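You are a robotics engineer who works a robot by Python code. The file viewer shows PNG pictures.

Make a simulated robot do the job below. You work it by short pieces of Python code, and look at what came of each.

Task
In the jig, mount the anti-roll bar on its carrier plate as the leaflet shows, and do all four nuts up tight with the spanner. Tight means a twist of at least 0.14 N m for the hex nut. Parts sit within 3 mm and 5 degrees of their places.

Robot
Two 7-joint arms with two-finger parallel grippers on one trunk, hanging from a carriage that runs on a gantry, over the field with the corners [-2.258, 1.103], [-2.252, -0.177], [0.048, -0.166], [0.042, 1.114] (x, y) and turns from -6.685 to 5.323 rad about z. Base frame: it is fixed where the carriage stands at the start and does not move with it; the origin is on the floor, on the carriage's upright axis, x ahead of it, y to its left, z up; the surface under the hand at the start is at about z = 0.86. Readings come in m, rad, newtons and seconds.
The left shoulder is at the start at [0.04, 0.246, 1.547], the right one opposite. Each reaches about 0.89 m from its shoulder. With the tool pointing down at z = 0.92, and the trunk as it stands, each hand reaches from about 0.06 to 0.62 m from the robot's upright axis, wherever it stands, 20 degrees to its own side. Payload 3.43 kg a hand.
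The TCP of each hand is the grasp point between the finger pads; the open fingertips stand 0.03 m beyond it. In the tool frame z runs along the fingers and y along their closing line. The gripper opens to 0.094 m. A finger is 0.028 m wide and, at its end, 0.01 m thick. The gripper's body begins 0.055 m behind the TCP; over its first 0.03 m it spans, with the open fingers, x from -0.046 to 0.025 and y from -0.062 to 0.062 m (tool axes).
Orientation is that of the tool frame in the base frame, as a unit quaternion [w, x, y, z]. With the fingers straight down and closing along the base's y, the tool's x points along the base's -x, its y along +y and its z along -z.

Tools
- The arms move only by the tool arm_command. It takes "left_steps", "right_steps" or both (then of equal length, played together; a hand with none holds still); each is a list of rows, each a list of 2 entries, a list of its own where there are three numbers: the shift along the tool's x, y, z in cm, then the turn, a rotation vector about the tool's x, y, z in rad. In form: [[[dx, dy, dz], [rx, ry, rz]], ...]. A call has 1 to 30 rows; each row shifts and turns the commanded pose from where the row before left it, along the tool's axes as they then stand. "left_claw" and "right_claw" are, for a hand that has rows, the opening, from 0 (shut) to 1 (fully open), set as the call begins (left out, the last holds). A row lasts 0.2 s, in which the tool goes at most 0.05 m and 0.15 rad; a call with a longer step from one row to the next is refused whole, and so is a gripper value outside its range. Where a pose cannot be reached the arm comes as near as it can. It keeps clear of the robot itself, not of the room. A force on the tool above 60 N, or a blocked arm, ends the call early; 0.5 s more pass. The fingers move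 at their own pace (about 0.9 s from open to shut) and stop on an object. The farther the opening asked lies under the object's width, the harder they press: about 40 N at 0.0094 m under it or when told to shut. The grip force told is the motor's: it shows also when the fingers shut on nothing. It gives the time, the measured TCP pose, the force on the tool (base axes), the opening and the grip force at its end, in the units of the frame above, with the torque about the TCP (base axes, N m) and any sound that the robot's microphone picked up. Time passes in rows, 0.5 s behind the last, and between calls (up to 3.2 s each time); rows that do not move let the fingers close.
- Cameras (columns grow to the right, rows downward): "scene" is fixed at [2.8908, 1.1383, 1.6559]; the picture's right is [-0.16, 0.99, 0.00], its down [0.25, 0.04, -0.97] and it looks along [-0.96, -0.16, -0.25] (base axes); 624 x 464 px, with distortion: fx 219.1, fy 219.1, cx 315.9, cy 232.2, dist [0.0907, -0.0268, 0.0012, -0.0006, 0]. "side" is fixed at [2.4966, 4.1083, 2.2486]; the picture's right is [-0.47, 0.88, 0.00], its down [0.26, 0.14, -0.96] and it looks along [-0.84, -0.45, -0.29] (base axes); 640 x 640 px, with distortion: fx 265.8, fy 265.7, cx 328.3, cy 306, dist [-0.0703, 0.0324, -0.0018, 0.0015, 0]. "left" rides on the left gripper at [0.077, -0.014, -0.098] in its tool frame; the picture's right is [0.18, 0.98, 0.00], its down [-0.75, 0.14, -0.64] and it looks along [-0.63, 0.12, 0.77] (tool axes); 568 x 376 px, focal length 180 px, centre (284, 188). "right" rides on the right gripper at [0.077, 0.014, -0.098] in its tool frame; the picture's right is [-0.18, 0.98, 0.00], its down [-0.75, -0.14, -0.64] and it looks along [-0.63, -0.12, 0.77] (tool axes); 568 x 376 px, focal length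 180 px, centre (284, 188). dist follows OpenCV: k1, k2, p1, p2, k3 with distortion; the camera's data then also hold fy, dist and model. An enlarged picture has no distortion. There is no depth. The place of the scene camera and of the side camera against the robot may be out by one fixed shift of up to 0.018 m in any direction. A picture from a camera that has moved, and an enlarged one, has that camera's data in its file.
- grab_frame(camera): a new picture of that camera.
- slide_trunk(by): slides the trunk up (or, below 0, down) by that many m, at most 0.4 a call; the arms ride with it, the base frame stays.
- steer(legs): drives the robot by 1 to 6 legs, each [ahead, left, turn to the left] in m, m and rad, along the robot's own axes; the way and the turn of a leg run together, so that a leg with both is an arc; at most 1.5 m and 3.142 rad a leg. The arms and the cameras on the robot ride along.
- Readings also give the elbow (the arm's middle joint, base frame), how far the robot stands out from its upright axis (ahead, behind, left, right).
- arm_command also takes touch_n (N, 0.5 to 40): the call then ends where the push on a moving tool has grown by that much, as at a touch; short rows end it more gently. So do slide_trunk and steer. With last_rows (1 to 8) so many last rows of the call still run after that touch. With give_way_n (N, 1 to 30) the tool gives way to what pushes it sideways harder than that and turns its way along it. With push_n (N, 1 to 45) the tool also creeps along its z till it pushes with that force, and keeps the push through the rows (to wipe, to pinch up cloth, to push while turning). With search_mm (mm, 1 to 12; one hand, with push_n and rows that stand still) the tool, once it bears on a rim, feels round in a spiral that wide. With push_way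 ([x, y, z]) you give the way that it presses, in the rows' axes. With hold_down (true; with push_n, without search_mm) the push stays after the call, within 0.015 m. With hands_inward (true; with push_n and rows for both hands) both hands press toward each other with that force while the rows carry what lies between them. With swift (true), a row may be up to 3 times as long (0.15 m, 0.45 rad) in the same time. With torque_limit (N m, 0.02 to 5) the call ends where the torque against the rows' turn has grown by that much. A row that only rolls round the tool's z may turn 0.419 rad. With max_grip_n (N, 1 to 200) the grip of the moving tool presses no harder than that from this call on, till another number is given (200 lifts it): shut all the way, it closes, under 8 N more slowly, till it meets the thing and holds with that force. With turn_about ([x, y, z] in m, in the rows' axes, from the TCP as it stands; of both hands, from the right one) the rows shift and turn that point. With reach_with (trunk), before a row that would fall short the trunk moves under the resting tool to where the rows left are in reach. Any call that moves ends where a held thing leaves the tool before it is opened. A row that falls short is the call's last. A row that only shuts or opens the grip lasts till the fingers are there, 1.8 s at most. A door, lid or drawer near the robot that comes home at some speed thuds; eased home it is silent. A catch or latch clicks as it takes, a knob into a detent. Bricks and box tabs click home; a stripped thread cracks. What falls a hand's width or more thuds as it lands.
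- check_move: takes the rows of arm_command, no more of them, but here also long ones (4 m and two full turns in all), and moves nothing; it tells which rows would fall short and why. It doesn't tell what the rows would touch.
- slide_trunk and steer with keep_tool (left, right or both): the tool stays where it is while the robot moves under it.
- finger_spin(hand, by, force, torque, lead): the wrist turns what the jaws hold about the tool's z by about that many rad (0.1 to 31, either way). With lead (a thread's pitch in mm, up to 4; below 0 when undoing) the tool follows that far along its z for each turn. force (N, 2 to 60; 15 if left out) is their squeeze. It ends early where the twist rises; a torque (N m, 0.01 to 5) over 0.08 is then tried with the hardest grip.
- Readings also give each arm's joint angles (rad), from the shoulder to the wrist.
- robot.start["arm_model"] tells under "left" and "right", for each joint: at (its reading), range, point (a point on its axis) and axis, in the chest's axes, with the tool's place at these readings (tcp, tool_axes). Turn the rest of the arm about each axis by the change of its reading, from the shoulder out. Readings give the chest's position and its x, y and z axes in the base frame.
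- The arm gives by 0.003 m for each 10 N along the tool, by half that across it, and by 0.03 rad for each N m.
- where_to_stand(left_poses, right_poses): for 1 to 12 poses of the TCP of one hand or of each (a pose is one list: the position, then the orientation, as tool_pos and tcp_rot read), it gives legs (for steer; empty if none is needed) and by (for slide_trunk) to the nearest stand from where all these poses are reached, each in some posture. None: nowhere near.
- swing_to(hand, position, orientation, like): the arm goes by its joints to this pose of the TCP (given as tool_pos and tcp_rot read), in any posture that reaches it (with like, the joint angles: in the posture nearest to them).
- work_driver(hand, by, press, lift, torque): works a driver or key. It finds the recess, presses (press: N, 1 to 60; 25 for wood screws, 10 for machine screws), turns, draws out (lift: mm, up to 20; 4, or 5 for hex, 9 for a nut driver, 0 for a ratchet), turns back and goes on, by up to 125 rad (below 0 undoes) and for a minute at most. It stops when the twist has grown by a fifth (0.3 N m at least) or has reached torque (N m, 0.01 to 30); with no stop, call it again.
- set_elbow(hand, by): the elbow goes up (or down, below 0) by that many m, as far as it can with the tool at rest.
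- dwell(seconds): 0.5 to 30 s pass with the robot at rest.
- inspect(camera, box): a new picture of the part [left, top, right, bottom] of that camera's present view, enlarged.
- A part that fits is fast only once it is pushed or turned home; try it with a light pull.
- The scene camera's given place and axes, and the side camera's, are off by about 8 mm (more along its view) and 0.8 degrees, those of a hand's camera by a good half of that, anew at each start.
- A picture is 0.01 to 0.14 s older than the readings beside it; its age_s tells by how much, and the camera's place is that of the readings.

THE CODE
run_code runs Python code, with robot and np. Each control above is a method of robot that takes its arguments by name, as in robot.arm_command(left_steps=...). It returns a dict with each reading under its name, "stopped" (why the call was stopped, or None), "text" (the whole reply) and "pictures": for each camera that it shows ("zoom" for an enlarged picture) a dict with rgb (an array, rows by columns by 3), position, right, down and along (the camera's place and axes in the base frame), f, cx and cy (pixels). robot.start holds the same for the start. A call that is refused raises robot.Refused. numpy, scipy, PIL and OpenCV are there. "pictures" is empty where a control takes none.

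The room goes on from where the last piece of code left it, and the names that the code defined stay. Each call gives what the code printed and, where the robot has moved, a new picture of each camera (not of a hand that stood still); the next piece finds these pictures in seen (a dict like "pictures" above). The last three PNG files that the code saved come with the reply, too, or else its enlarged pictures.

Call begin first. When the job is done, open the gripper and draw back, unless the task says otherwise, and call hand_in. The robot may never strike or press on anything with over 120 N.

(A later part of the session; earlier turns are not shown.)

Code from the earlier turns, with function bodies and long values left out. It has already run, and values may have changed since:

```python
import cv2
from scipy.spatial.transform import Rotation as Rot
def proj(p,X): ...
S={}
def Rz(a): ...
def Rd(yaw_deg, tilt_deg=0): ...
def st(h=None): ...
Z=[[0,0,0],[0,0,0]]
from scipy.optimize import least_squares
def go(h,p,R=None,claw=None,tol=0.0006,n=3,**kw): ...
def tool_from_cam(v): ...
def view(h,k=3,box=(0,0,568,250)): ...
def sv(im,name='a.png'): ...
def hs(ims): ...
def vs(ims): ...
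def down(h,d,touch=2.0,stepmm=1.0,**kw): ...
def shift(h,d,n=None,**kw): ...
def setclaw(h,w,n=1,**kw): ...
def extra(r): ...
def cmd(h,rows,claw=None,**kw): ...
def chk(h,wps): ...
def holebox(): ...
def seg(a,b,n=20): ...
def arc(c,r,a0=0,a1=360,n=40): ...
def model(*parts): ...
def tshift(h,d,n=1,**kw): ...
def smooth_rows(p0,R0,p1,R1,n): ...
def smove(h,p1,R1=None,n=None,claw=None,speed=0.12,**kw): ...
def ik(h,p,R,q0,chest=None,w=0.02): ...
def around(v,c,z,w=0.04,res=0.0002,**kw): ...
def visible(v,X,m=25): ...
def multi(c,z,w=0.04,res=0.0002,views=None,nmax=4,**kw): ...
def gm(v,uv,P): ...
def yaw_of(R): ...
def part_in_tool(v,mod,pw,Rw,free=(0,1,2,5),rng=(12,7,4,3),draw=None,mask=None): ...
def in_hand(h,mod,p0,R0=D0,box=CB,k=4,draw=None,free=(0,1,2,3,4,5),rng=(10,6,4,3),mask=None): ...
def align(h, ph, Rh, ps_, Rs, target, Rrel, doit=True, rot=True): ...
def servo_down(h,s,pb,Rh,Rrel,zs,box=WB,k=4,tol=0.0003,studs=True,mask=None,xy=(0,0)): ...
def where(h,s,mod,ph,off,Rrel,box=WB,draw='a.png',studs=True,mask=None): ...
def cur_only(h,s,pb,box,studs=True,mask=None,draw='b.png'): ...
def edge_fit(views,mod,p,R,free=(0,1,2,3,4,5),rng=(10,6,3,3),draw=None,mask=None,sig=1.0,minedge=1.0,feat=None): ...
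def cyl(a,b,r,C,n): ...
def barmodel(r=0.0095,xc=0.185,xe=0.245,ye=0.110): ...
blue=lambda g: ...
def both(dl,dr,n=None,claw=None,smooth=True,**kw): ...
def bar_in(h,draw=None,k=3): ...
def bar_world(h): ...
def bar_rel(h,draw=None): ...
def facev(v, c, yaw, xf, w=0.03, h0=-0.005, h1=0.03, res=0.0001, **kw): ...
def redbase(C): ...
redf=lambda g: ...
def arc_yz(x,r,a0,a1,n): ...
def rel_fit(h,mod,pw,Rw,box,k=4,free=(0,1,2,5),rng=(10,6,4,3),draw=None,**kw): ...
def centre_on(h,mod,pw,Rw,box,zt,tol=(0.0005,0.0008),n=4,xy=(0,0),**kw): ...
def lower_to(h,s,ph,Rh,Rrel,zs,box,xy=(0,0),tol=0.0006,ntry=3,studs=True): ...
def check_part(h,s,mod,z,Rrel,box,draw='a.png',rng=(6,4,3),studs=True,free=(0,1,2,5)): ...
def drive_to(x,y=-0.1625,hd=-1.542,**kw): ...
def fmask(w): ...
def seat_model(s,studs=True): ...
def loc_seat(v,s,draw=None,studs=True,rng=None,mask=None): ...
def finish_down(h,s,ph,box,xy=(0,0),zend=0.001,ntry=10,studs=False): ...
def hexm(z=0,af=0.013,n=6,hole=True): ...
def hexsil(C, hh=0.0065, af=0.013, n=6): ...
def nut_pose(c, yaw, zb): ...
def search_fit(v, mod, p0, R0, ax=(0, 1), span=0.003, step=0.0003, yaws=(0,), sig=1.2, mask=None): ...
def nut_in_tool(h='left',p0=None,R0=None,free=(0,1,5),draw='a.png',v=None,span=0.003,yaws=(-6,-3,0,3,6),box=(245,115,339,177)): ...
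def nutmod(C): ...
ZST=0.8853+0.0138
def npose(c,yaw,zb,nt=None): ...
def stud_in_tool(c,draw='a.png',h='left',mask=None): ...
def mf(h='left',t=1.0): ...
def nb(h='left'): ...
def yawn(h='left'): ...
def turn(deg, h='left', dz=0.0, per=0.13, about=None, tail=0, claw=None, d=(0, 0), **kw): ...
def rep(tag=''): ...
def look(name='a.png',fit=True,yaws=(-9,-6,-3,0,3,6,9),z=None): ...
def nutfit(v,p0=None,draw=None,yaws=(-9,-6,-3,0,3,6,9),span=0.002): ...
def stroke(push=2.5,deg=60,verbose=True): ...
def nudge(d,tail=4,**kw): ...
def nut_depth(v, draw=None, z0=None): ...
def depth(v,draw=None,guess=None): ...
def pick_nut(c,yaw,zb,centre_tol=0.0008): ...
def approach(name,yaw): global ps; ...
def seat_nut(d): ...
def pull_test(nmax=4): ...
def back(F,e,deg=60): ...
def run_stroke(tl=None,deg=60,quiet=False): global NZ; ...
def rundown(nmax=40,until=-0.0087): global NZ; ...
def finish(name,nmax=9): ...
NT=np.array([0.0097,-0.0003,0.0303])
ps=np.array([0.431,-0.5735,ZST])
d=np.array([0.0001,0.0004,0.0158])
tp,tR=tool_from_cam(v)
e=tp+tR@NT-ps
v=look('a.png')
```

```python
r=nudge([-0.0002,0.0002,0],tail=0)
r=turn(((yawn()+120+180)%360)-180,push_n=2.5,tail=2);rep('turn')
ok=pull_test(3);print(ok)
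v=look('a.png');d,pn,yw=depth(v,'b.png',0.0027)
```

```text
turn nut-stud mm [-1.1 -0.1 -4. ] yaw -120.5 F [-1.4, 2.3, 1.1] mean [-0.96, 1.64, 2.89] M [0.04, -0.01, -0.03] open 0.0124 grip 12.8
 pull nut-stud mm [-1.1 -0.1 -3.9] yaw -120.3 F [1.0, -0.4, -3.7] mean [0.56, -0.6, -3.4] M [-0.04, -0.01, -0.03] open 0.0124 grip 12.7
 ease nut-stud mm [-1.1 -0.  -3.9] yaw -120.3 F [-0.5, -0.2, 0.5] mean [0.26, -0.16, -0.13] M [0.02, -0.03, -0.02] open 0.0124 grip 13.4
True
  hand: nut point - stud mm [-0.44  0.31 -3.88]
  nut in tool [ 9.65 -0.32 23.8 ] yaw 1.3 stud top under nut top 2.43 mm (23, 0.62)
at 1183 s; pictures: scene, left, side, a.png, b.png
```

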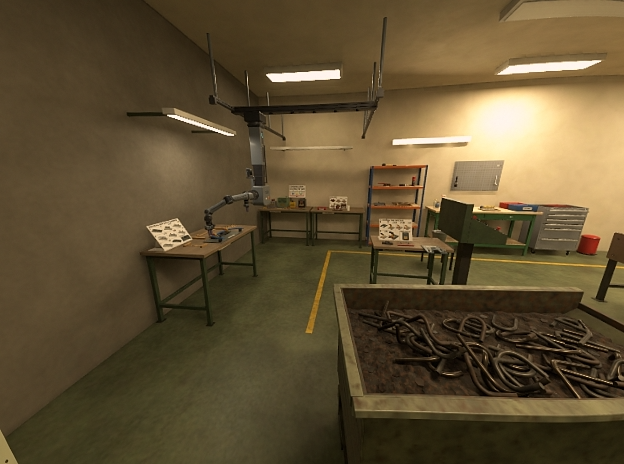

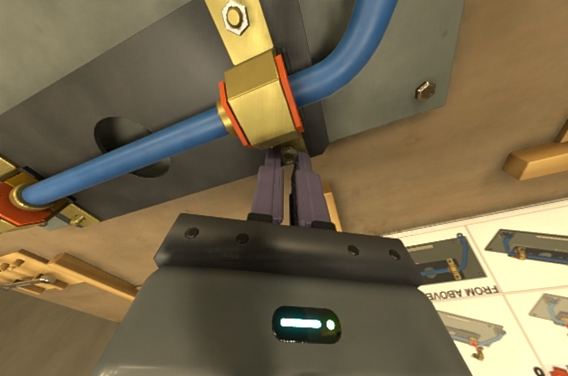

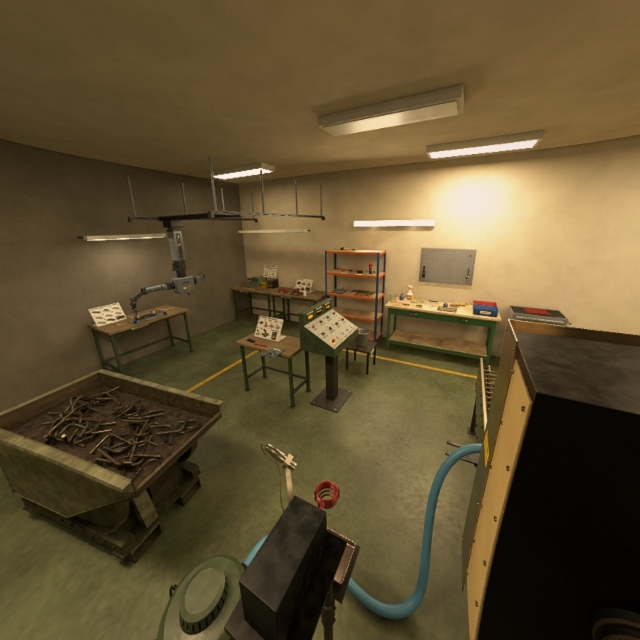

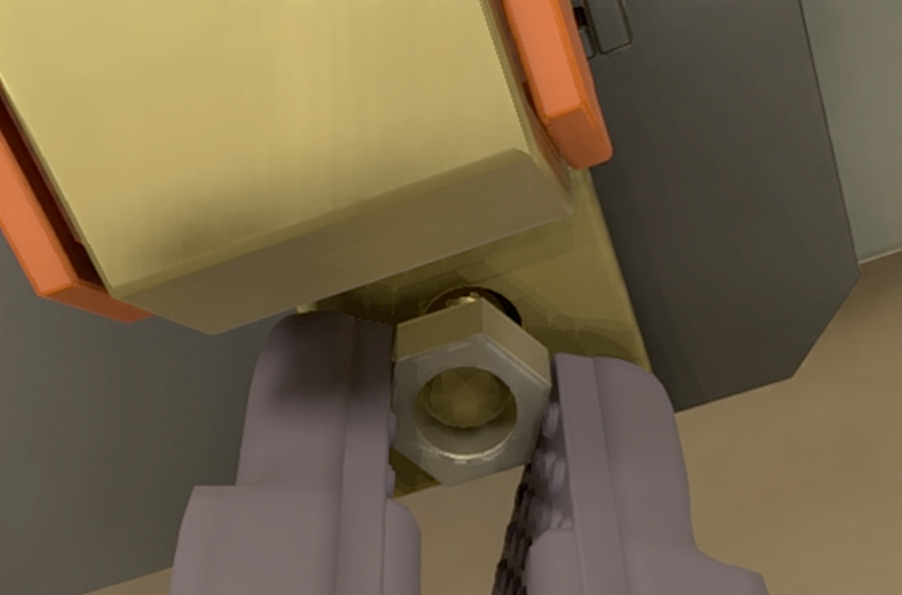

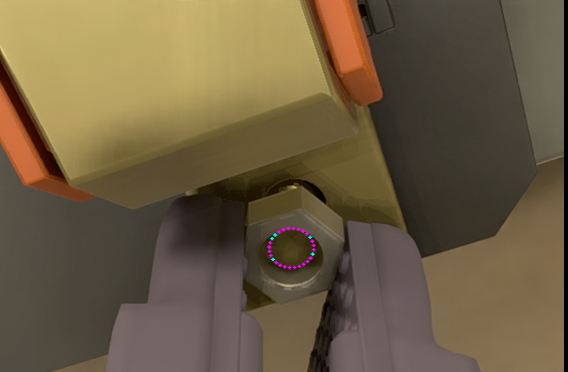

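```python
NZ=d-0.0065;E0=np.array([-0.0005,0.0001])
cmd('left',[Z],claw=0.020/0.094)
tshift('left',[0.0005,0,0.0012]);NT=np.array([0.0092,-0.0002,0.029])
back(np.zeros(3),nb()-ps)
ok=rundown();print(ok,NZ)
```

```text
turned 60.3 NZ -4.3 hand [-0.2  0.2 -5. ] F [ 1.07  1.43 -0.03] Mz 0.00 open 0.0125 0.0125 8.3
turned 60.3 NZ -4.5 hand [-1.1 -0.5 -6.3] F [ 1.96 -0.82  0.11] Mz 0.00 open 0.0125 0.0125 8.5
turned 60.2 NZ -4.7 hand [-0.8 -0.4 -5.3] F [1.41 0.   1.59] Mz -0.05 open 0.0128 0.0128 7.8
turned 60.1 NZ -4.9 hand [-0.7 -0.9 -4.9] F [-2.56  0.02  0.91] Mz 0.03 open 0.0125 0.0125 12.0
turned 60.3 NZ -5.1 hand [-0.1  0.3 -4.3] F [-3.05  0.11 -0.12] Mz 0.03 open 0.0128 0.0128 8.6
  hand: nut point - stud mm [ 1.69 -0.08 -4.64]
  nut in tool [10.11 -2.22 22.5 ] yaw 0.8 stud top under nut top 1.61 mm (25, 0.47)
check the hand
False -0.005118426609784523
at 1220 s; pictures: scene, left, side, a.png
```

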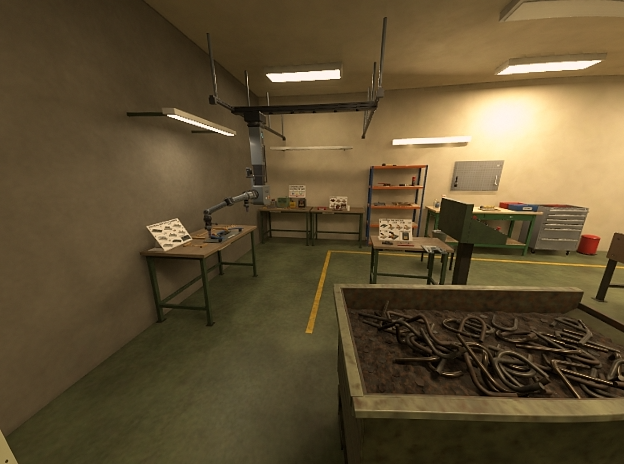

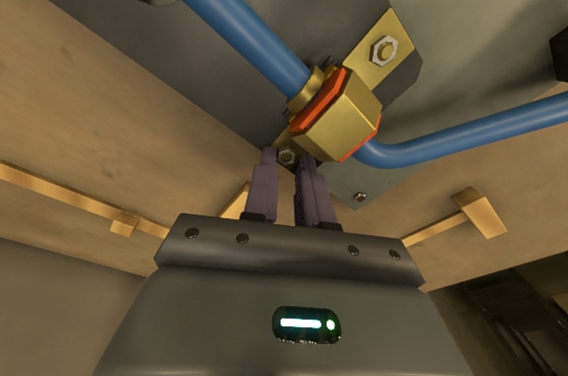

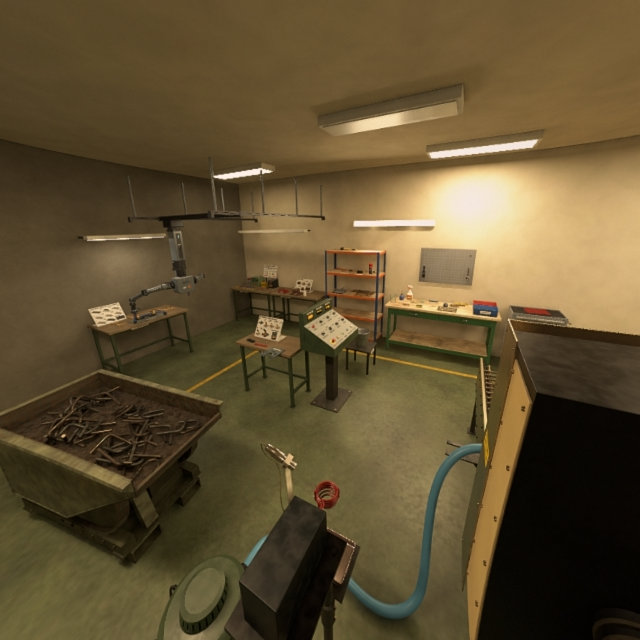

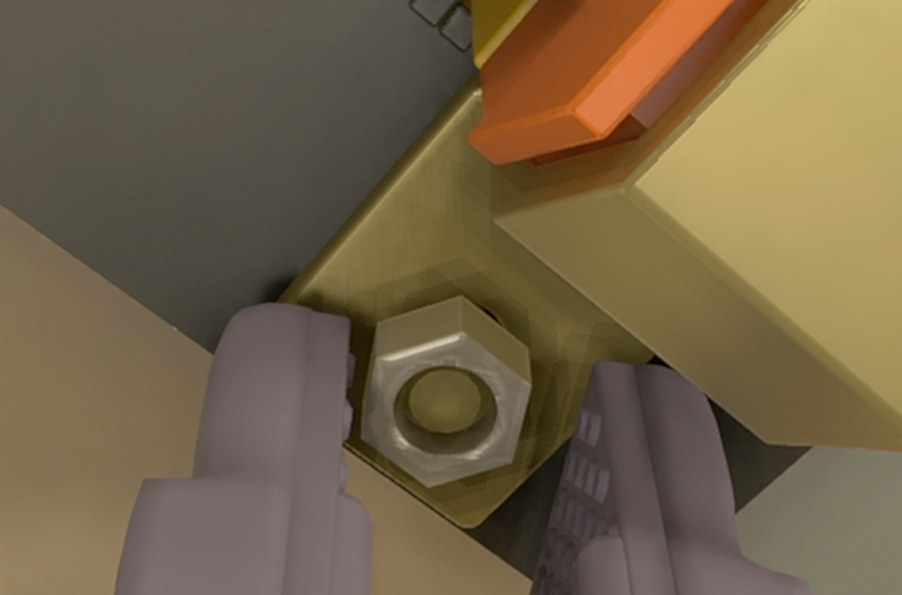

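```python
def rundown(nmax=40,until=-0.0087,every=4):
    global NZ
    for i in range(nmax):
        r=run_stroke()
        if r['stopped'] or r['short'] or r.get('bad'): print('ended early');return False
        if i%every==every-1 or NZ<until:
            v=look('a.png');d,pn,yw=depth(v,None,0.0065+NZ)
            if abs(yw)>6 or abs(pn[1])>0.0026 or abs(pn[0]-0.0095)>0.0026: print('check the hand');return False
            if abs(pn[1]+0.0002)>0.0011: tshift('left',[0,0.5*(pn[1]+0.0002),0])
            NZ=0.5*NZ+0.5*(d-0.0065)
            if NZ<until+0.0001: return True
tshift('left',[0,-0.0011,0]);NZ=-0.005
ok=rundown();print(ok,NZ)
if ok: finish('Lr')
```

```text
turned 59.8 NZ -5.2 hand [-0.7 -0.3 -5.7] F [ 0.31 -0.59 -0.06] Mz 0.04 open 0.0125 0.0124 8.8
turned 60.1 NZ -5.4 hand [ 0.2  0.  -5.3] F [ 0.26 -0.41 -0.21] Mz -0.02 open 0.0127 0.0127 9.2
turned 60.1 NZ -5.6 hand [-0.2 -0.6 -5.6] F [ 1.74  2.71 -0.09] Mz 0.02 open 0.0125 0.0125 7.4
turned 60.0 NZ -5.8 hand [-1.6 -0.1 -5.7] F [2.1  2.34 0.55] Mz 0.00 open 0.0125 0.0125 7.6
  hand: nut point - stud mm [ 0.02  0.12 -4.96]
  nut in tool [ 9.9  -0.92 22.5 ] yaw 0.4 stud top under nut top 0.94 mm (28, 0.38)
turned 59.8 NZ -5.9 hand [-0.8 -0.1 -5. ] F [1.45 0.38 0.35] Mz 0.06 open 0.0124 0.0124 8.1
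turned 60.0 NZ -6.1 hand [ 0.5  0.7 -5. ] F [1.43 0.72 0.46] Mz -0.01 open 0.0127 0.0127 8.3
turned 59.9 NZ -6.3 hand [-0.6 -0.2 -6.7] F [ 2.16 -0.94 -0.32] Mz -0.02 open 0.0127 0.0127 8.2
turned 60.4 NZ -6.5 hand [ 0.2  0.3 -5.6] F [0.74 1.45 4.14] Mz 0.01 open 0.0125 0.0125 7.9
  hand: nut point - stud mm [-1.21  0.15 -6.49]
  nut in tool [ 9.31  0.22 22.5 ] yaw 0.7 stud top under nut top 0.03 mm (25, 0.29)
turned 60.2 NZ -6.7 hand [-1.1  0.4 -6.4] F [1.07 0.93 0.48] Mz 0.02 open 0.0126 0.0126 8.0
turned 60.0 NZ -6.9 hand [-1.2  0.  -6.9] F [0.21 1.83 0.69] Mz 0.01 open 0.0127 0.0127 8.0
turned 59.7 NZ -7.1 hand [ 0.   0.9 -7.3] F [1.38 0.98 0.37] Mz -0.03 open 0.0127 0.0127 8.6
turned 60.3 NZ -7.3 hand [-0.5 -0.2 -6.1] F [0.72 1.41 0.06] Mz 0.01 open 0.0127 0.0127 8.0
  hand: nut point - stud mm [-0.8  0.5 -6.2]
  nut in tool [ 9.67 -0.27 22.5 ] yaw 0.5 stud top under nut top -1.73 mm (15, 0.51)
turned 59.7 NZ -8.0 hand [ 0.1  1.7 -6.9] F [ 1.66  0.02 -0.1 ] Mz -0.04 open 0.0128 0.0128 8.5
turned 60.3 NZ -8.2 hand [-0.6 -1.1 -6.8] F [ 1.08 -1.07  0.12] Mz -0.01 open 0.0128 0.0128 7.6
turned 60.3 NZ -8.4 hand [-0.9  0.7 -7.4] F [2.83 2.5  0.29] Mz 0.03 open 0.0127 0.0127 7.1
turned 60.3 NZ -8.6 hand [-1.7 -0.5 -7.4] F [0.36 1.94 0.18] Mz 0.00 open 0.0126 0.0126 7.9
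  hand: nut point - stud mm [-1.51 -0.04 -6.41]
  nut in tool [10.57  0.2  22.5 ] yaw 0.1 stud top under nut top -1.81 mm (25, 0.53)
turned 60.0 NZ -8.7 hand [-1.6  0.  -7.3] F [2.41 2.19 0.32] Mz -0.01 open 0.0128 0.0128 8.6
turned 60.3 NZ -8.9 hand [-0.9 -0.2 -6.3] F [0.44 2.9  0.23] Mz -0.02 open 0.0125 0.0125 7.7
  hand: nut point - stud mm [-1.   -0.45 -7.17]
  nut in tool [10.01  0.35 22.5 ] yaw 0.3 stud top under nut top -2.08 mm (24, 0.27)
True -0.008727988746214051
turned 60.2 NZ -8.9 hand [-0.3  0.6 -8. ] F [1.41 3.34 0.43] Mz 0.02 open 0.0125 0.0125 7.8
  hand: nut point - stud mm [-2.62 -1.67 -6.65]
  nut in tool [10.76  1.99 22.5 ] yaw 0.1 stud top under nut top -2.27 mm (24, 0.79)
turned 60.0 NZ -9.1 hand [-0.7  0.4 -7. ] F [ 1.99 -0.03 -0.32] Mz -0.03 open 0.0129 0.0129 7.1
  hand: nut point - stud mm [-0.89 -0.15 -7.18]
  nut in tool [10.05 -0.72 22.5 ] yaw 0.1 stud top under nut top -2.31 mm (25, 0.65)
turned 60.4 NZ -9.4 hand [-0.4  0.4 -7.6] F [-0.45  2.51  1.41] Mz 0.04 open 0.0129 0.0129 8.3
  hand: nut point - stud mm [-0.23  0.01 -7.64]
  nut in tool [10.24 -0.56 22.5 ] yaw 0.1 stud top under nut top -2.56 mm (24, 0.74)
turned 60.2 NZ -9.6 hand [-1.5  0.1 -7.2] F [ 1.89  0.54 -0.32] Mz -0.04 open 0.0127 0.0127 7.1
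  hand: nut point - stud mm [-0.11  0.46 -7.36]
  nut in tool [10.22 -0.7  22.5 ] yaw -0.0 stud top under nut top -2.85 mm (24, 0.64)
turned 60.3 NZ -9.8 hand [ 1.2 -0.8 -7.1] F [0.62 1.16 0.31] Mz -0.01 open 0.0126 0.0126 8.2
  hand: nut point - stud mm [ 0.19  1.24 -6.88]
  nut in tool [10.12 -0.9  22.5 ] yaw -0.3 stud top under nut top -2.49 mm (17, 0.42)
   >> stopped in row 6 (left hand): the torque grew by the amount asked; the commanded pose is now the measured one
turned 29.8 NZ -9.9 hand [ 0.1 -0.9 -6.6] F [-0.02  0.11  0.01] Mz -0.02 open 0.0128 0.0128 8.3
 nut-stud mm [ 0.1 -0.9 -6.6] yaw -90.2 F [-1.5, -0.5, 0.1] mean [-0.02, 0.11, 0.01] M [0.0, 0.02, -0.02] open 0.0128 grip 8.3
  hand: nut point - stud mm [ 0.26  0.78 -7.2 ]
  nut in tool [10.01 -0.83 22.5 ] yaw 0.1 stud top under nut top -2.55 mm (14, 0.5)
{'c': array([ 0.431 , -0.5735,  0.8991]), 'yaw': np.float64(-90.31599971854429), 'NZ': np.float64(-0.009876580098951763)}
at 1377 s; pictures: scene, left, side, a.png, b.png
```

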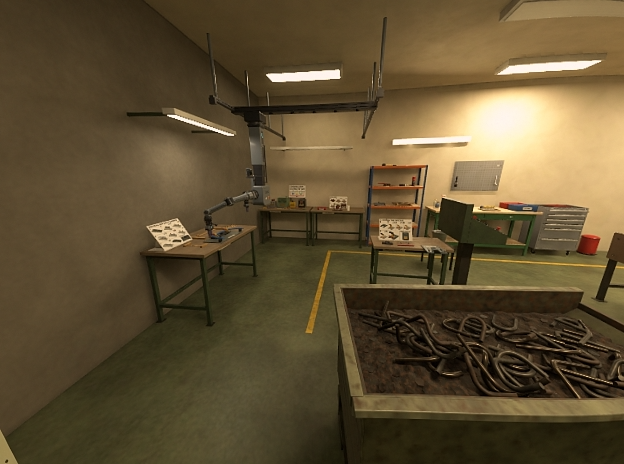

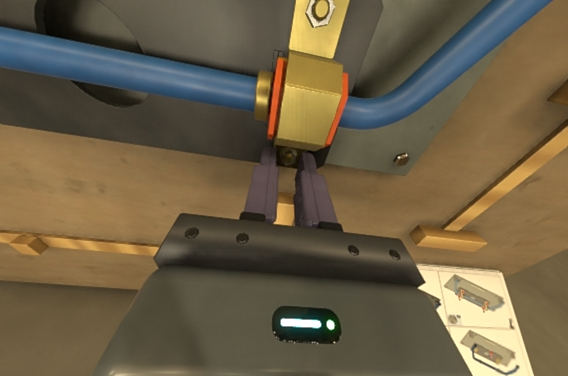

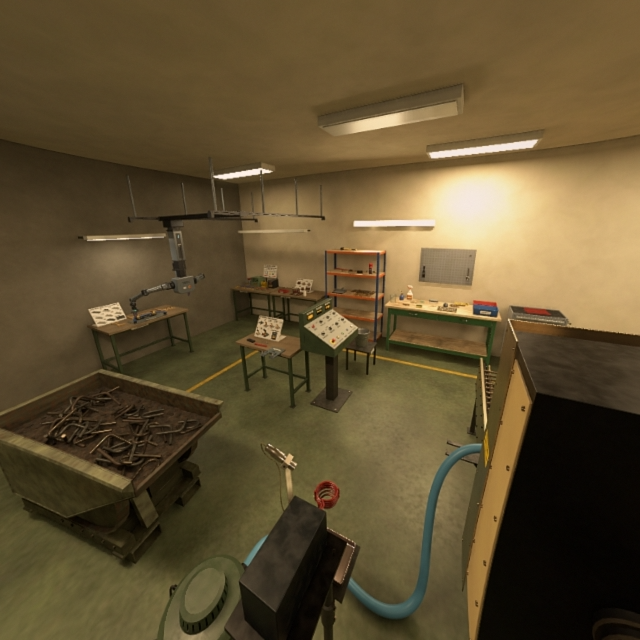

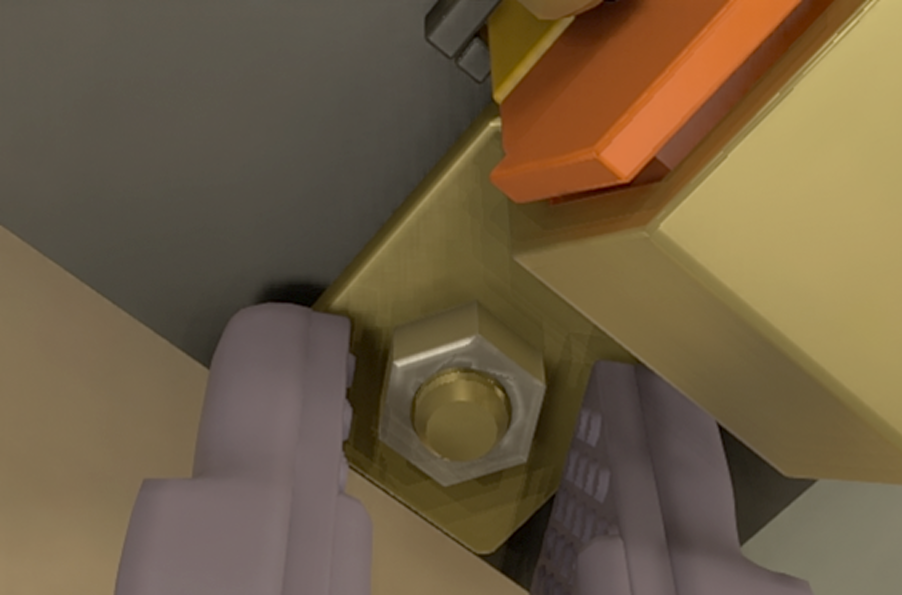

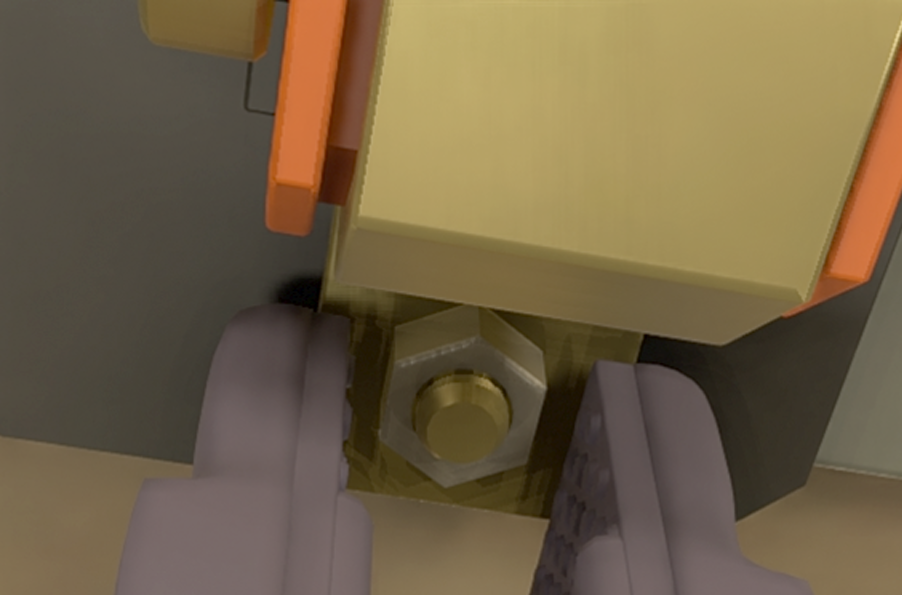

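```python
r=down('left',-0.012,touch=4,stepmm=2);r=shift('left',[0,0,0.11],n=5)
r=smove('left',[0.10,-0.58,1.03],Rd(-150),speed=0.15)
drive_to(-0.38);st()
c4=np.array([-0.2527,-0.627,0.865])
N4V=[]
for yaw in(-180,-100,-250):
    R=Rd(yaw);p=c4-R@np.array([0.012,0,0.055])
    t=chk('left',[(p+[0,0,0.02],R),(p,R)]);print(yaw,t[:200])
    if 'every row' not in t: continue
    r=smove('left',p+[0,0,0.02],R,claw=0.035/0.094,speed=0.15);r=smove('left',p,R)
    v=view('left',k=6,box=(240,100,334,162));N4V.append(v)
sv(vs([hs([(255*(v['rgb']/255.)**0.7).astype(np.uint8) for v in N4V])]),'a.png')
```

```text
robot at [-0.3821, -0.1637, -1.534]
left p [-0.0591 -0.5815  1.0318] yaw -149.98 z [-0.0024  0.0014 -1.    ] F [-0.9, -0.5, 0.1] M [-0.01, 0.01, 0.0] open 0.0198 grip 0.0
right p [-0.7199 -0.5638  1.0613] yaw -50.05 z [-0.0018  0.0008 -1.    ] F [-0.4, 1.1, 0.9] M [0.0, -0.04, 0.01] open 0.0139 grip 0.1
  t 1386.1 stopped None
-180 every row is in reach
-100 every row is in reach
-250 every row is in reach
at 1403 s; pictures: scene, right, left, side, a.png
```

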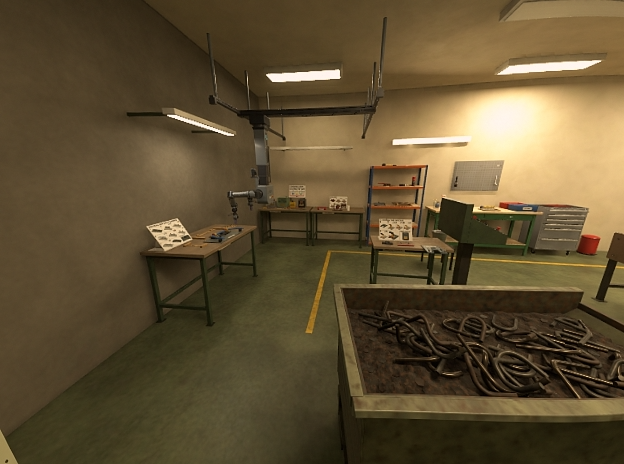

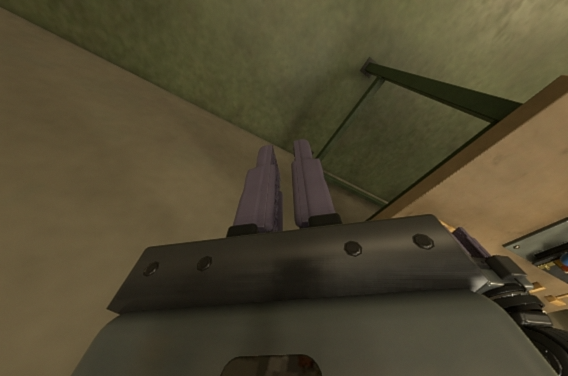

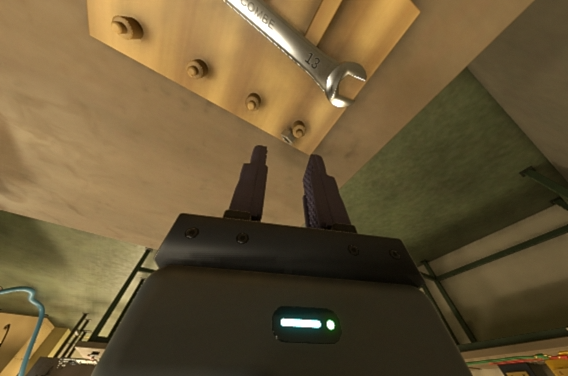

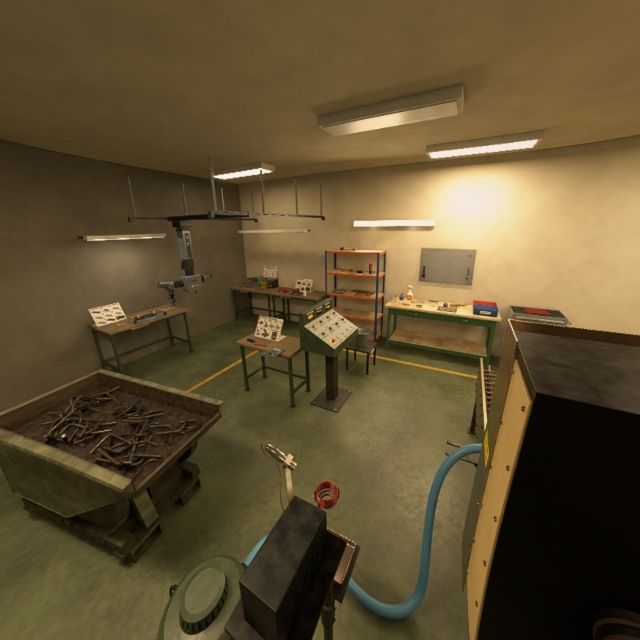

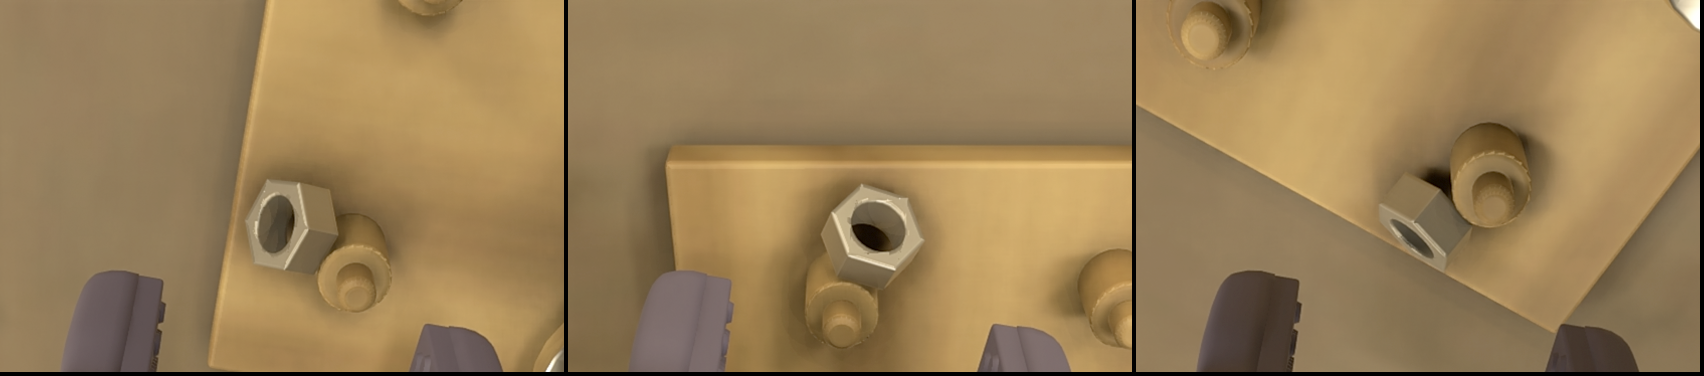

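```python
cs=[(290,226),(305,235),(288,222)]
ims=[]
for v,(u,w) in zip(N4V,cs):
    im=cv2.resize((255*(v['rgb']/255.)**0.7).astype(np.uint8)[w-70:w+70,u-70:u+70],None,fx=4,fy=4,interpolation=cv2.INTER_CUBIC);ims.append(im)
sv(hs(ims),'a.png')
```

```text
at 1403 s; pictures: a.png
```

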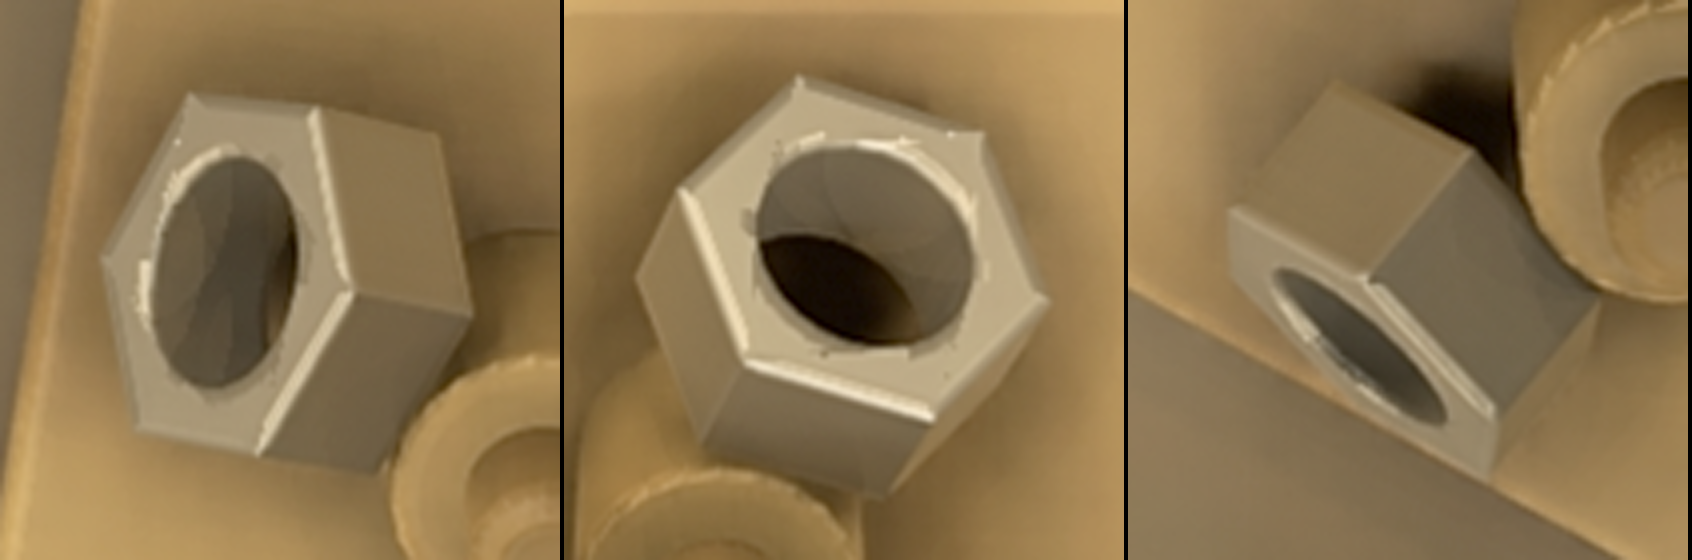

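```python
pts=[([(191,94),(317,106),(352,291),(259,455),(136,430),(102,257)],{1:(439,133),2:(470,317),3:(378,472)},0),
     ([(800,74),(984,131),(1048,300),(932,421),(746,361),(680,190)],{5:(636,280),4:(702,442),3:(884,497)},564),
     ([(1229,208),(1368,279),(1498,414),(1494,474),None,(1230,270)],{0:(1335,79),1:(1470,151),2:(1598,296)},1128)]
rr=0.013/np.sqrt(3)
def vtx(i,z): return np.array([rr*np.cos(-i*np.pi/3),rr*np.sin(-i*np.pi/3),z])
def res4(x,offs,per=True):
    R=Rot.from_rotvec(x[3:6]).as_matrix();out=[]
    for k,(v,(top,bk,x0),(u,w),o) in enumerate(zip(N4V,pts,cs,offs)):
        conv=lambda q:np.array([(q[0]-x0+.5)/4-.5+u-70,(q[1]+.5)/4-.5+w-70])
        dd=x[6+3*k:9+3*k]
        for i,q in enumerate(top):
            if q: out+=list(proj(v,x[:3]+dd+R@vtx(i+o,0))-conv(q))
        for i,q in bk.items(): out+=list(proj(v,x[:3]+dd+R@vtx(i+o,-0.0063))-conv(q))
    return np.r_[out,x[6:]/0.0006]
best=None
for o1 in range(6):
  for o2 in range(6):
    for a0 in(0,2,4):
        R0=Rot.from_euler('x',-55,degrees=True).as_matrix()@Rz(a0)
        s=least_squares(res4,np.r_[c4,Rot.from_matrix(R0).as_rotvec(),np.zeros(9)],args=((0,o1,o2),),x_scale=1e-3,max_nfev=30)
        if best is None or s.cost<best[0]: best=(s.cost,s.x,(o1,o2))
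print(best[0],best[2]);x=best[1];P4=x[:3];R4=Rot.from_rotvec(x[3:6]).as_matrix()
print('top centre',P4,'axis',R4[:,2],'tilt',np.degrees(np.arccos(R4[2,2])),'az',np.degrees(np.arctan2(R4[1,2],R4[0,2])),x[6:]*1000)
C4=P4-R4[:,2]*0.00325;print('centre',C4)
for i in range(6):
    n=R4@(vtx(i,0)+vtx(i+1,0));n/=np.linalg.norm(n);print(i,'flat normal',n,'az %.1f el %.1f'%(np.degrees(np.arctan2(n[1],n[0])),np.degrees(np.arcsin(n[2]))),'vertex',P4+R4@vtx(i,0),P4+R4@vtx(i,-0.0065))
# the peg's shoulder
pg,_,q=edge_fit(N4V,model(arc([0,0,0],0.0057,n=40)),[-0.2567,-0.637,0.8686],np.eye(3),free=(0,1,2),rng=(8,5,3),draw='b.png');print(pg,q)
```

```text
8.844842225070275 (5, 1)
top centre [-0.251  -0.6238  0.8664] axis [0.2458 0.8109 0.531 ] tilt 57.92422386906368 az 73.135954567176 [-0.151   0.6254 -0.1229 -0.043  -0.866   0.32    0.194   0.2407 -0.1971]
centre [-0.2518 -0.6264  0.8646]
0 flat normal [ 0.9081 -0.001  -0.4188] az -0.1 el -24.8 vertex [-0.2464 -0.6216  0.8609] [-0.248  -0.6269  0.8574]
1 flat normal [ 0.7476 -0.5073  0.4286] az -34.2 el 25.4 vertex [-0.2438 -0.626   0.8664] [-0.2454 -0.6313  0.863 ]
2 flat normal [-0.1605 -0.5063  0.8473] az -107.6 el 57.9 vertex [-0.2485 -0.6282  0.8719] [-0.2501 -0.6335  0.8684]
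3 flat normal [-0.9081  0.001   0.4188] az 179.9 el 24.8 vertex [-0.2556 -0.626   0.8719] [-0.2572 -0.6313  0.8684]
4 flat normal [-0.7476  0.5073 -0.4286] az 145.8 el -25.4 vertex [-0.2582 -0.6216  0.8663] [-0.2598 -0.6269  0.8629]
5 flat normal [ 0.1605  0.5063 -0.8473] az 72.4 el -57.9 vertex [-0.2535 -0.6194  0.8608] [-0.2551 -0.6247  0.8574]
[-0.2566 -0.6369  0.8688] (101, 0.98)
at 1403 s; pictures: b.png
```

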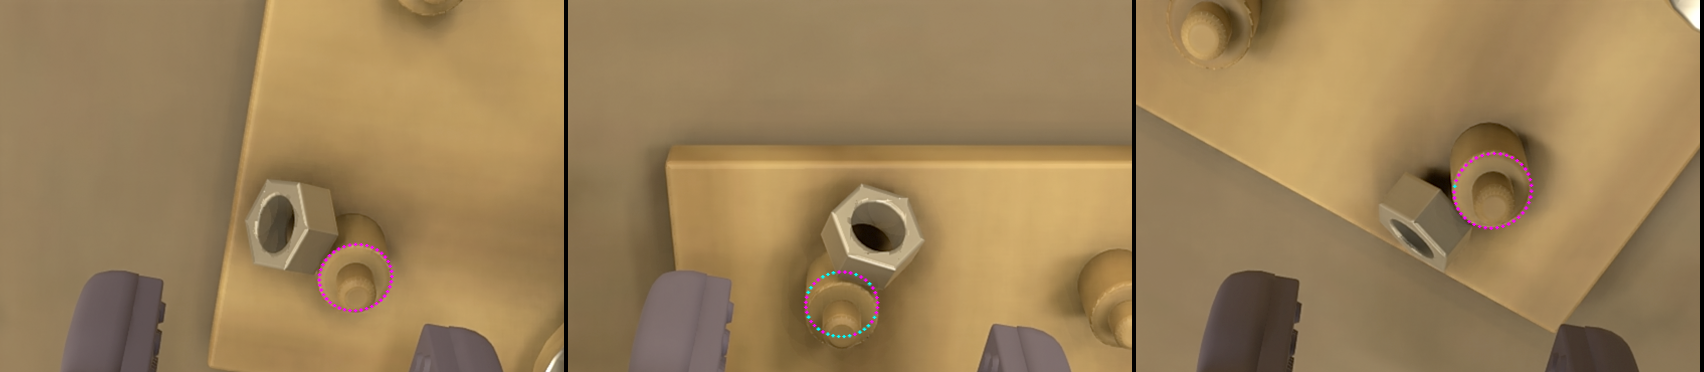

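```python
def nut3d(C):
    # visible edges of a nut (origin: top face's middle) seen from C
    r=0.013/np.sqrt(3);V=[np.array([r*np.cos(a),r*np.sin(a),0]) for a in np.radians(np.arange(7)*60)];h=np.array([0,0,-0.0064]);parts=[]
    fr=[(C-(V[i]+V[i+1])/2)@((V[i]+V[i+1])/2)>0 for i in range(6)]
    for i in range(6):
        a,b=V[i]+(V[i+1]-V[i])*.15,V[i]+(V[i+1]-V[i])*.85
        if fr[i] or C[2]>0: parts.append(seg(a,b,5))
        if fr[i] or C[2]<h[2]: parts.append(seg(a+h,b+h,5))
        if fr[i] or fr[i-1]: parts.append(seg(V[i]+h*.15,V[i]+h*.85,4))
    if C[2]>0: parts.append(arc([0,0,0],0.0042,n=16))
    return model(*parts)
az=np.degrees(np.arctan2(R4[1,2],R4[0,2]))
R=Rd(az-360);G4=np.array([0.0085,-0.0002,0.026]);p=C4-R@G4
r=smove('left',p+[0,0,0.03],R,claw=0.026/0.094)
r=go('left',p+[0,0,0.014],R,n=1)
r=go('left',p,R,n=1,touch_n=2);st('left')
def n4look(name='a.png'):
    v=view('left',k=6,box=(245,115,339,177))
    sc,pp,RR=search_fit(v,nut3d,P4,R4,span=0.002,step=0.00025)
    pp,RR,q=edge_fit(v,nut3d,pp,RR,free=(0,1),rng=(3,2,2),draw=name)
    tp,tR=tool_from_cam(v);c=tR.T@(pp-RR[:,2]*0.00325-tp);print('centre in tool',c*1000,q,pp-P4);return c
c=n4look()
```

```text
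left p [-0.2501 -0.6164  0.89  ] yaw 73.33 z [-0.0004 -0.0028 -1.    ] F [0.3, -0.5, -0.3] M [0.02, 0.0, 0.01] open 0.0265 grip 0.1
  t 1407.3 stopped None
centre in tool [ 8.6827 -1.2814 25.9628] (70, 0.54) [0.0005 0.001  0.    ]
at 1407 s; pictures: scene, left, side, a.png
```

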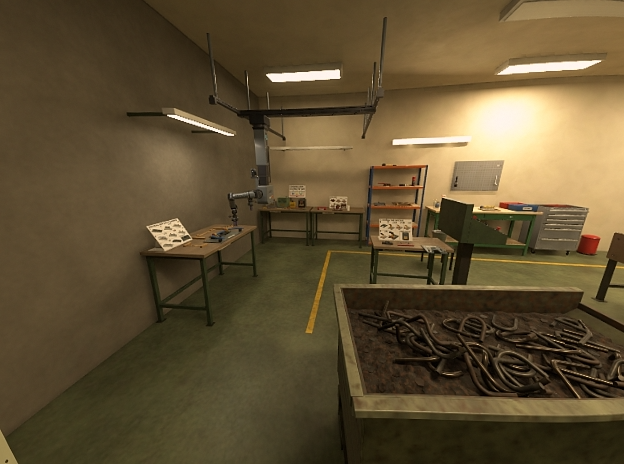

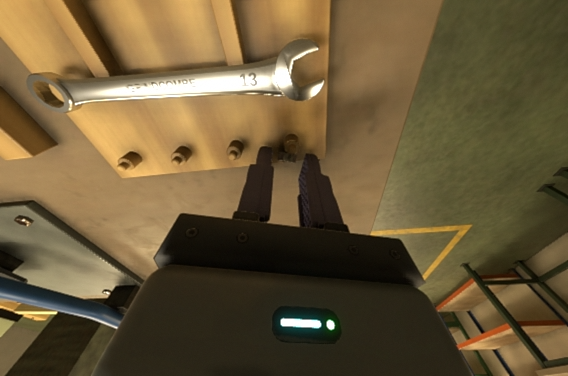

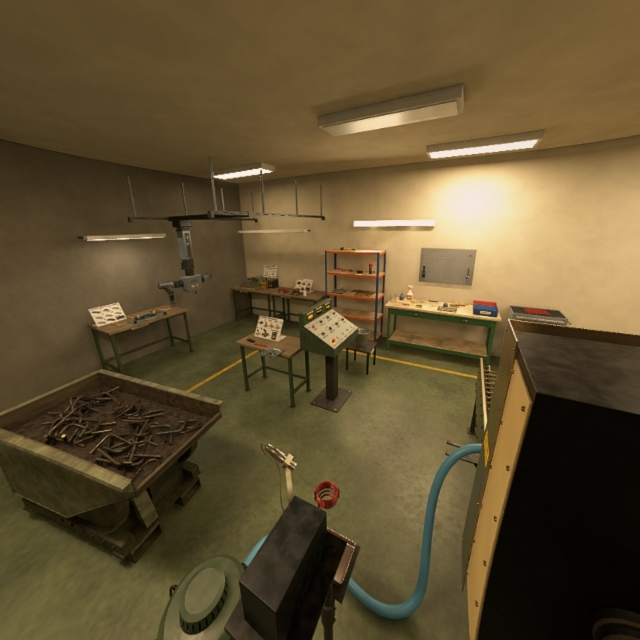

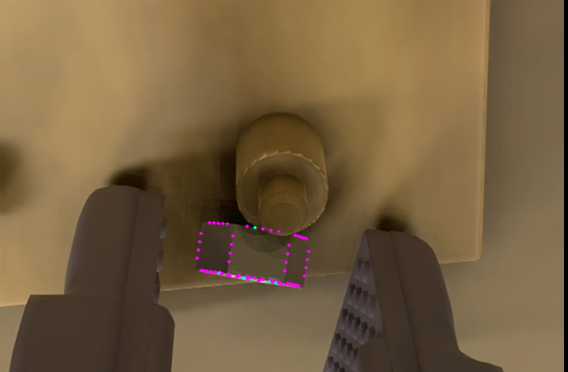

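```python
r=tshift('left',[0,-0.0009,0]);c=n4look('b.png')
if abs(c[1]+0.0002)>0.0009:
    r=tshift('left',[0,0.8*(c[1]+0.0002),0]);c=n4look('b.png')
if abs(c[1]+0.0002)<0.0011:
    r=setclaw('left',0.0165,n=2);st('left')
    r=setclaw('left',0.0,n=4,max_grip_n=10);st('left');print(S['left_mean force'])
    c=n4look('a.png')
```

```text
centre in tool [ 7.8594 -0.7137 25.9991] (68, 0.48) [0.0002 0.0004 0.    ]
left p [-0.2502 -0.6182  0.8906] yaw 73.33 z [-0.0004 -0.0028 -1.    ] F [-0.9, 0.4, -0.6] M [-0.02, -0.01, -0.03] open 0.0177 grip 0.0
  t 1409.2 stopped None
left p [-0.2501 -0.6182  0.8905] yaw 72.91 z [ 0.0024 -0.0032 -1.    ] F [0.3, -0.1, -0.4] M [-0.02, 0.0, -0.01] open 0.0146 grip 9.7
  t 1410.6 stopped None
[0.08, -0.15, 0.15]
centre in tool [ 7.4043 -0.1481 25.7455] (48, 0.83) [0.0005 0.0009 0.    ]
at 1411 s; pictures: scene, left, side, b.png, a.png
```

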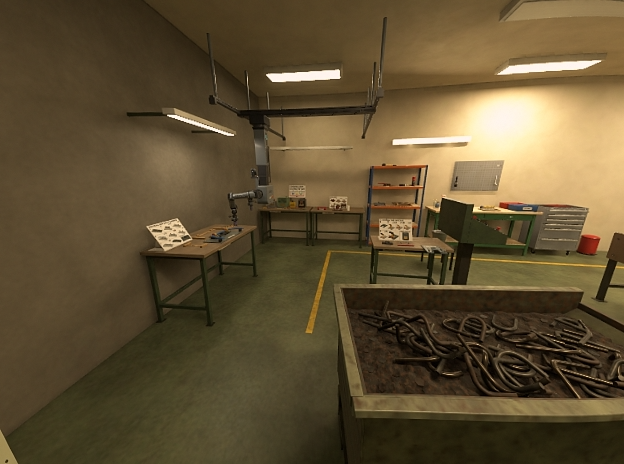

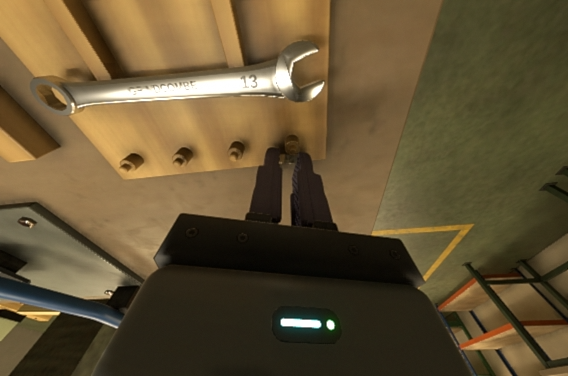

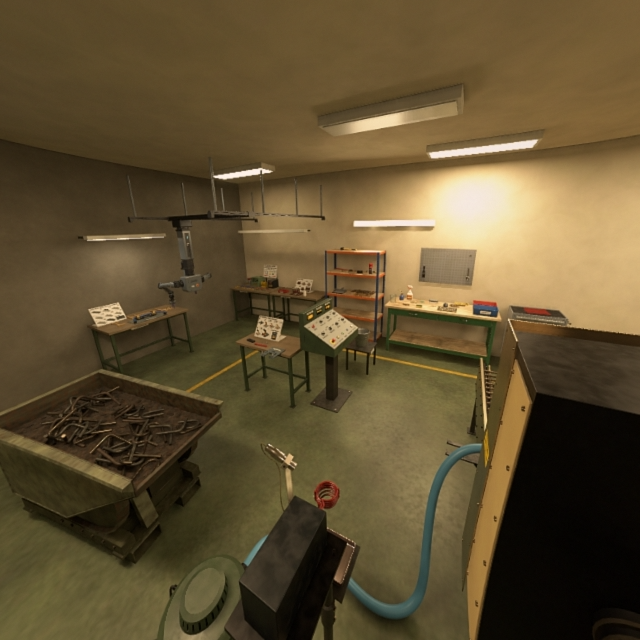

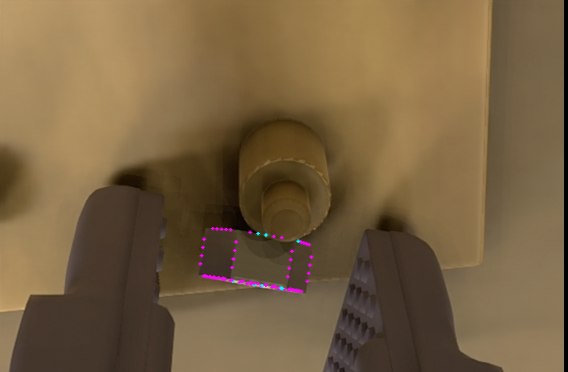

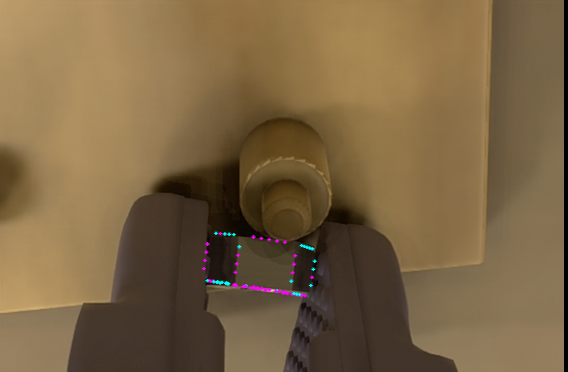

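```python
u=np.array([np.cos(np.radians(az)),np.sin(np.radians(az)),0])
r=shift('left',u*0.002+[0,0,0.004],n=3,touch_n=3);r=shift('left',u*0.004+[0,0,0.012],n=3);st('left')
v=view('left',k=6,box=(245,115,339,177));sv((255*(v['rgb']/255.)**0.65).astype(np.uint8),'b.png')
G4=np.array([0.0075,-0.0002,0.0258])
if S['left_opening']>0.012:
    R=Rd(az,22);tgt=np.array([-0.20,-0.575,0.8505+0.0066])
    print(chk('left',[(tgt-R@G4+[0,0,0.02],R),(tgt-R@G4,R)])[:300])
    r=smove('left',tgt-R@G4+[0,0,0.02],R,speed=0.06);r=go('left',tgt-R@G4+[0,0,0.006],R,n=1);st('left')
    v=view('left',k=6,box=(245,115,339,177));sv((255*(v['rgb']/255.)**0.65).astype(np.uint8),'a.png')
```

```text
left p [-0.2464 -0.6117  0.9051] yaw 72.91 z [ 0.0024 -0.0032 -1.    ] F [0.3, 0.5, 0.1] M [-0.01, -0.01, 0.01] open 0.0146 grip 10.2
  t 1412.6 stopped None
every row is in reach
left p [-0.2028 -0.5776  0.8903] yaw 73.35 z [ 0.1004  0.3585 -0.9281] F [-0.6, 0.0, -1.1] M [-0.03, 0.01, 0.01] open 0.0146 grip 9.7
  t 1415.6 stopped None
at 1416 s; pictures: scene, left, side, b.png, a.png
```

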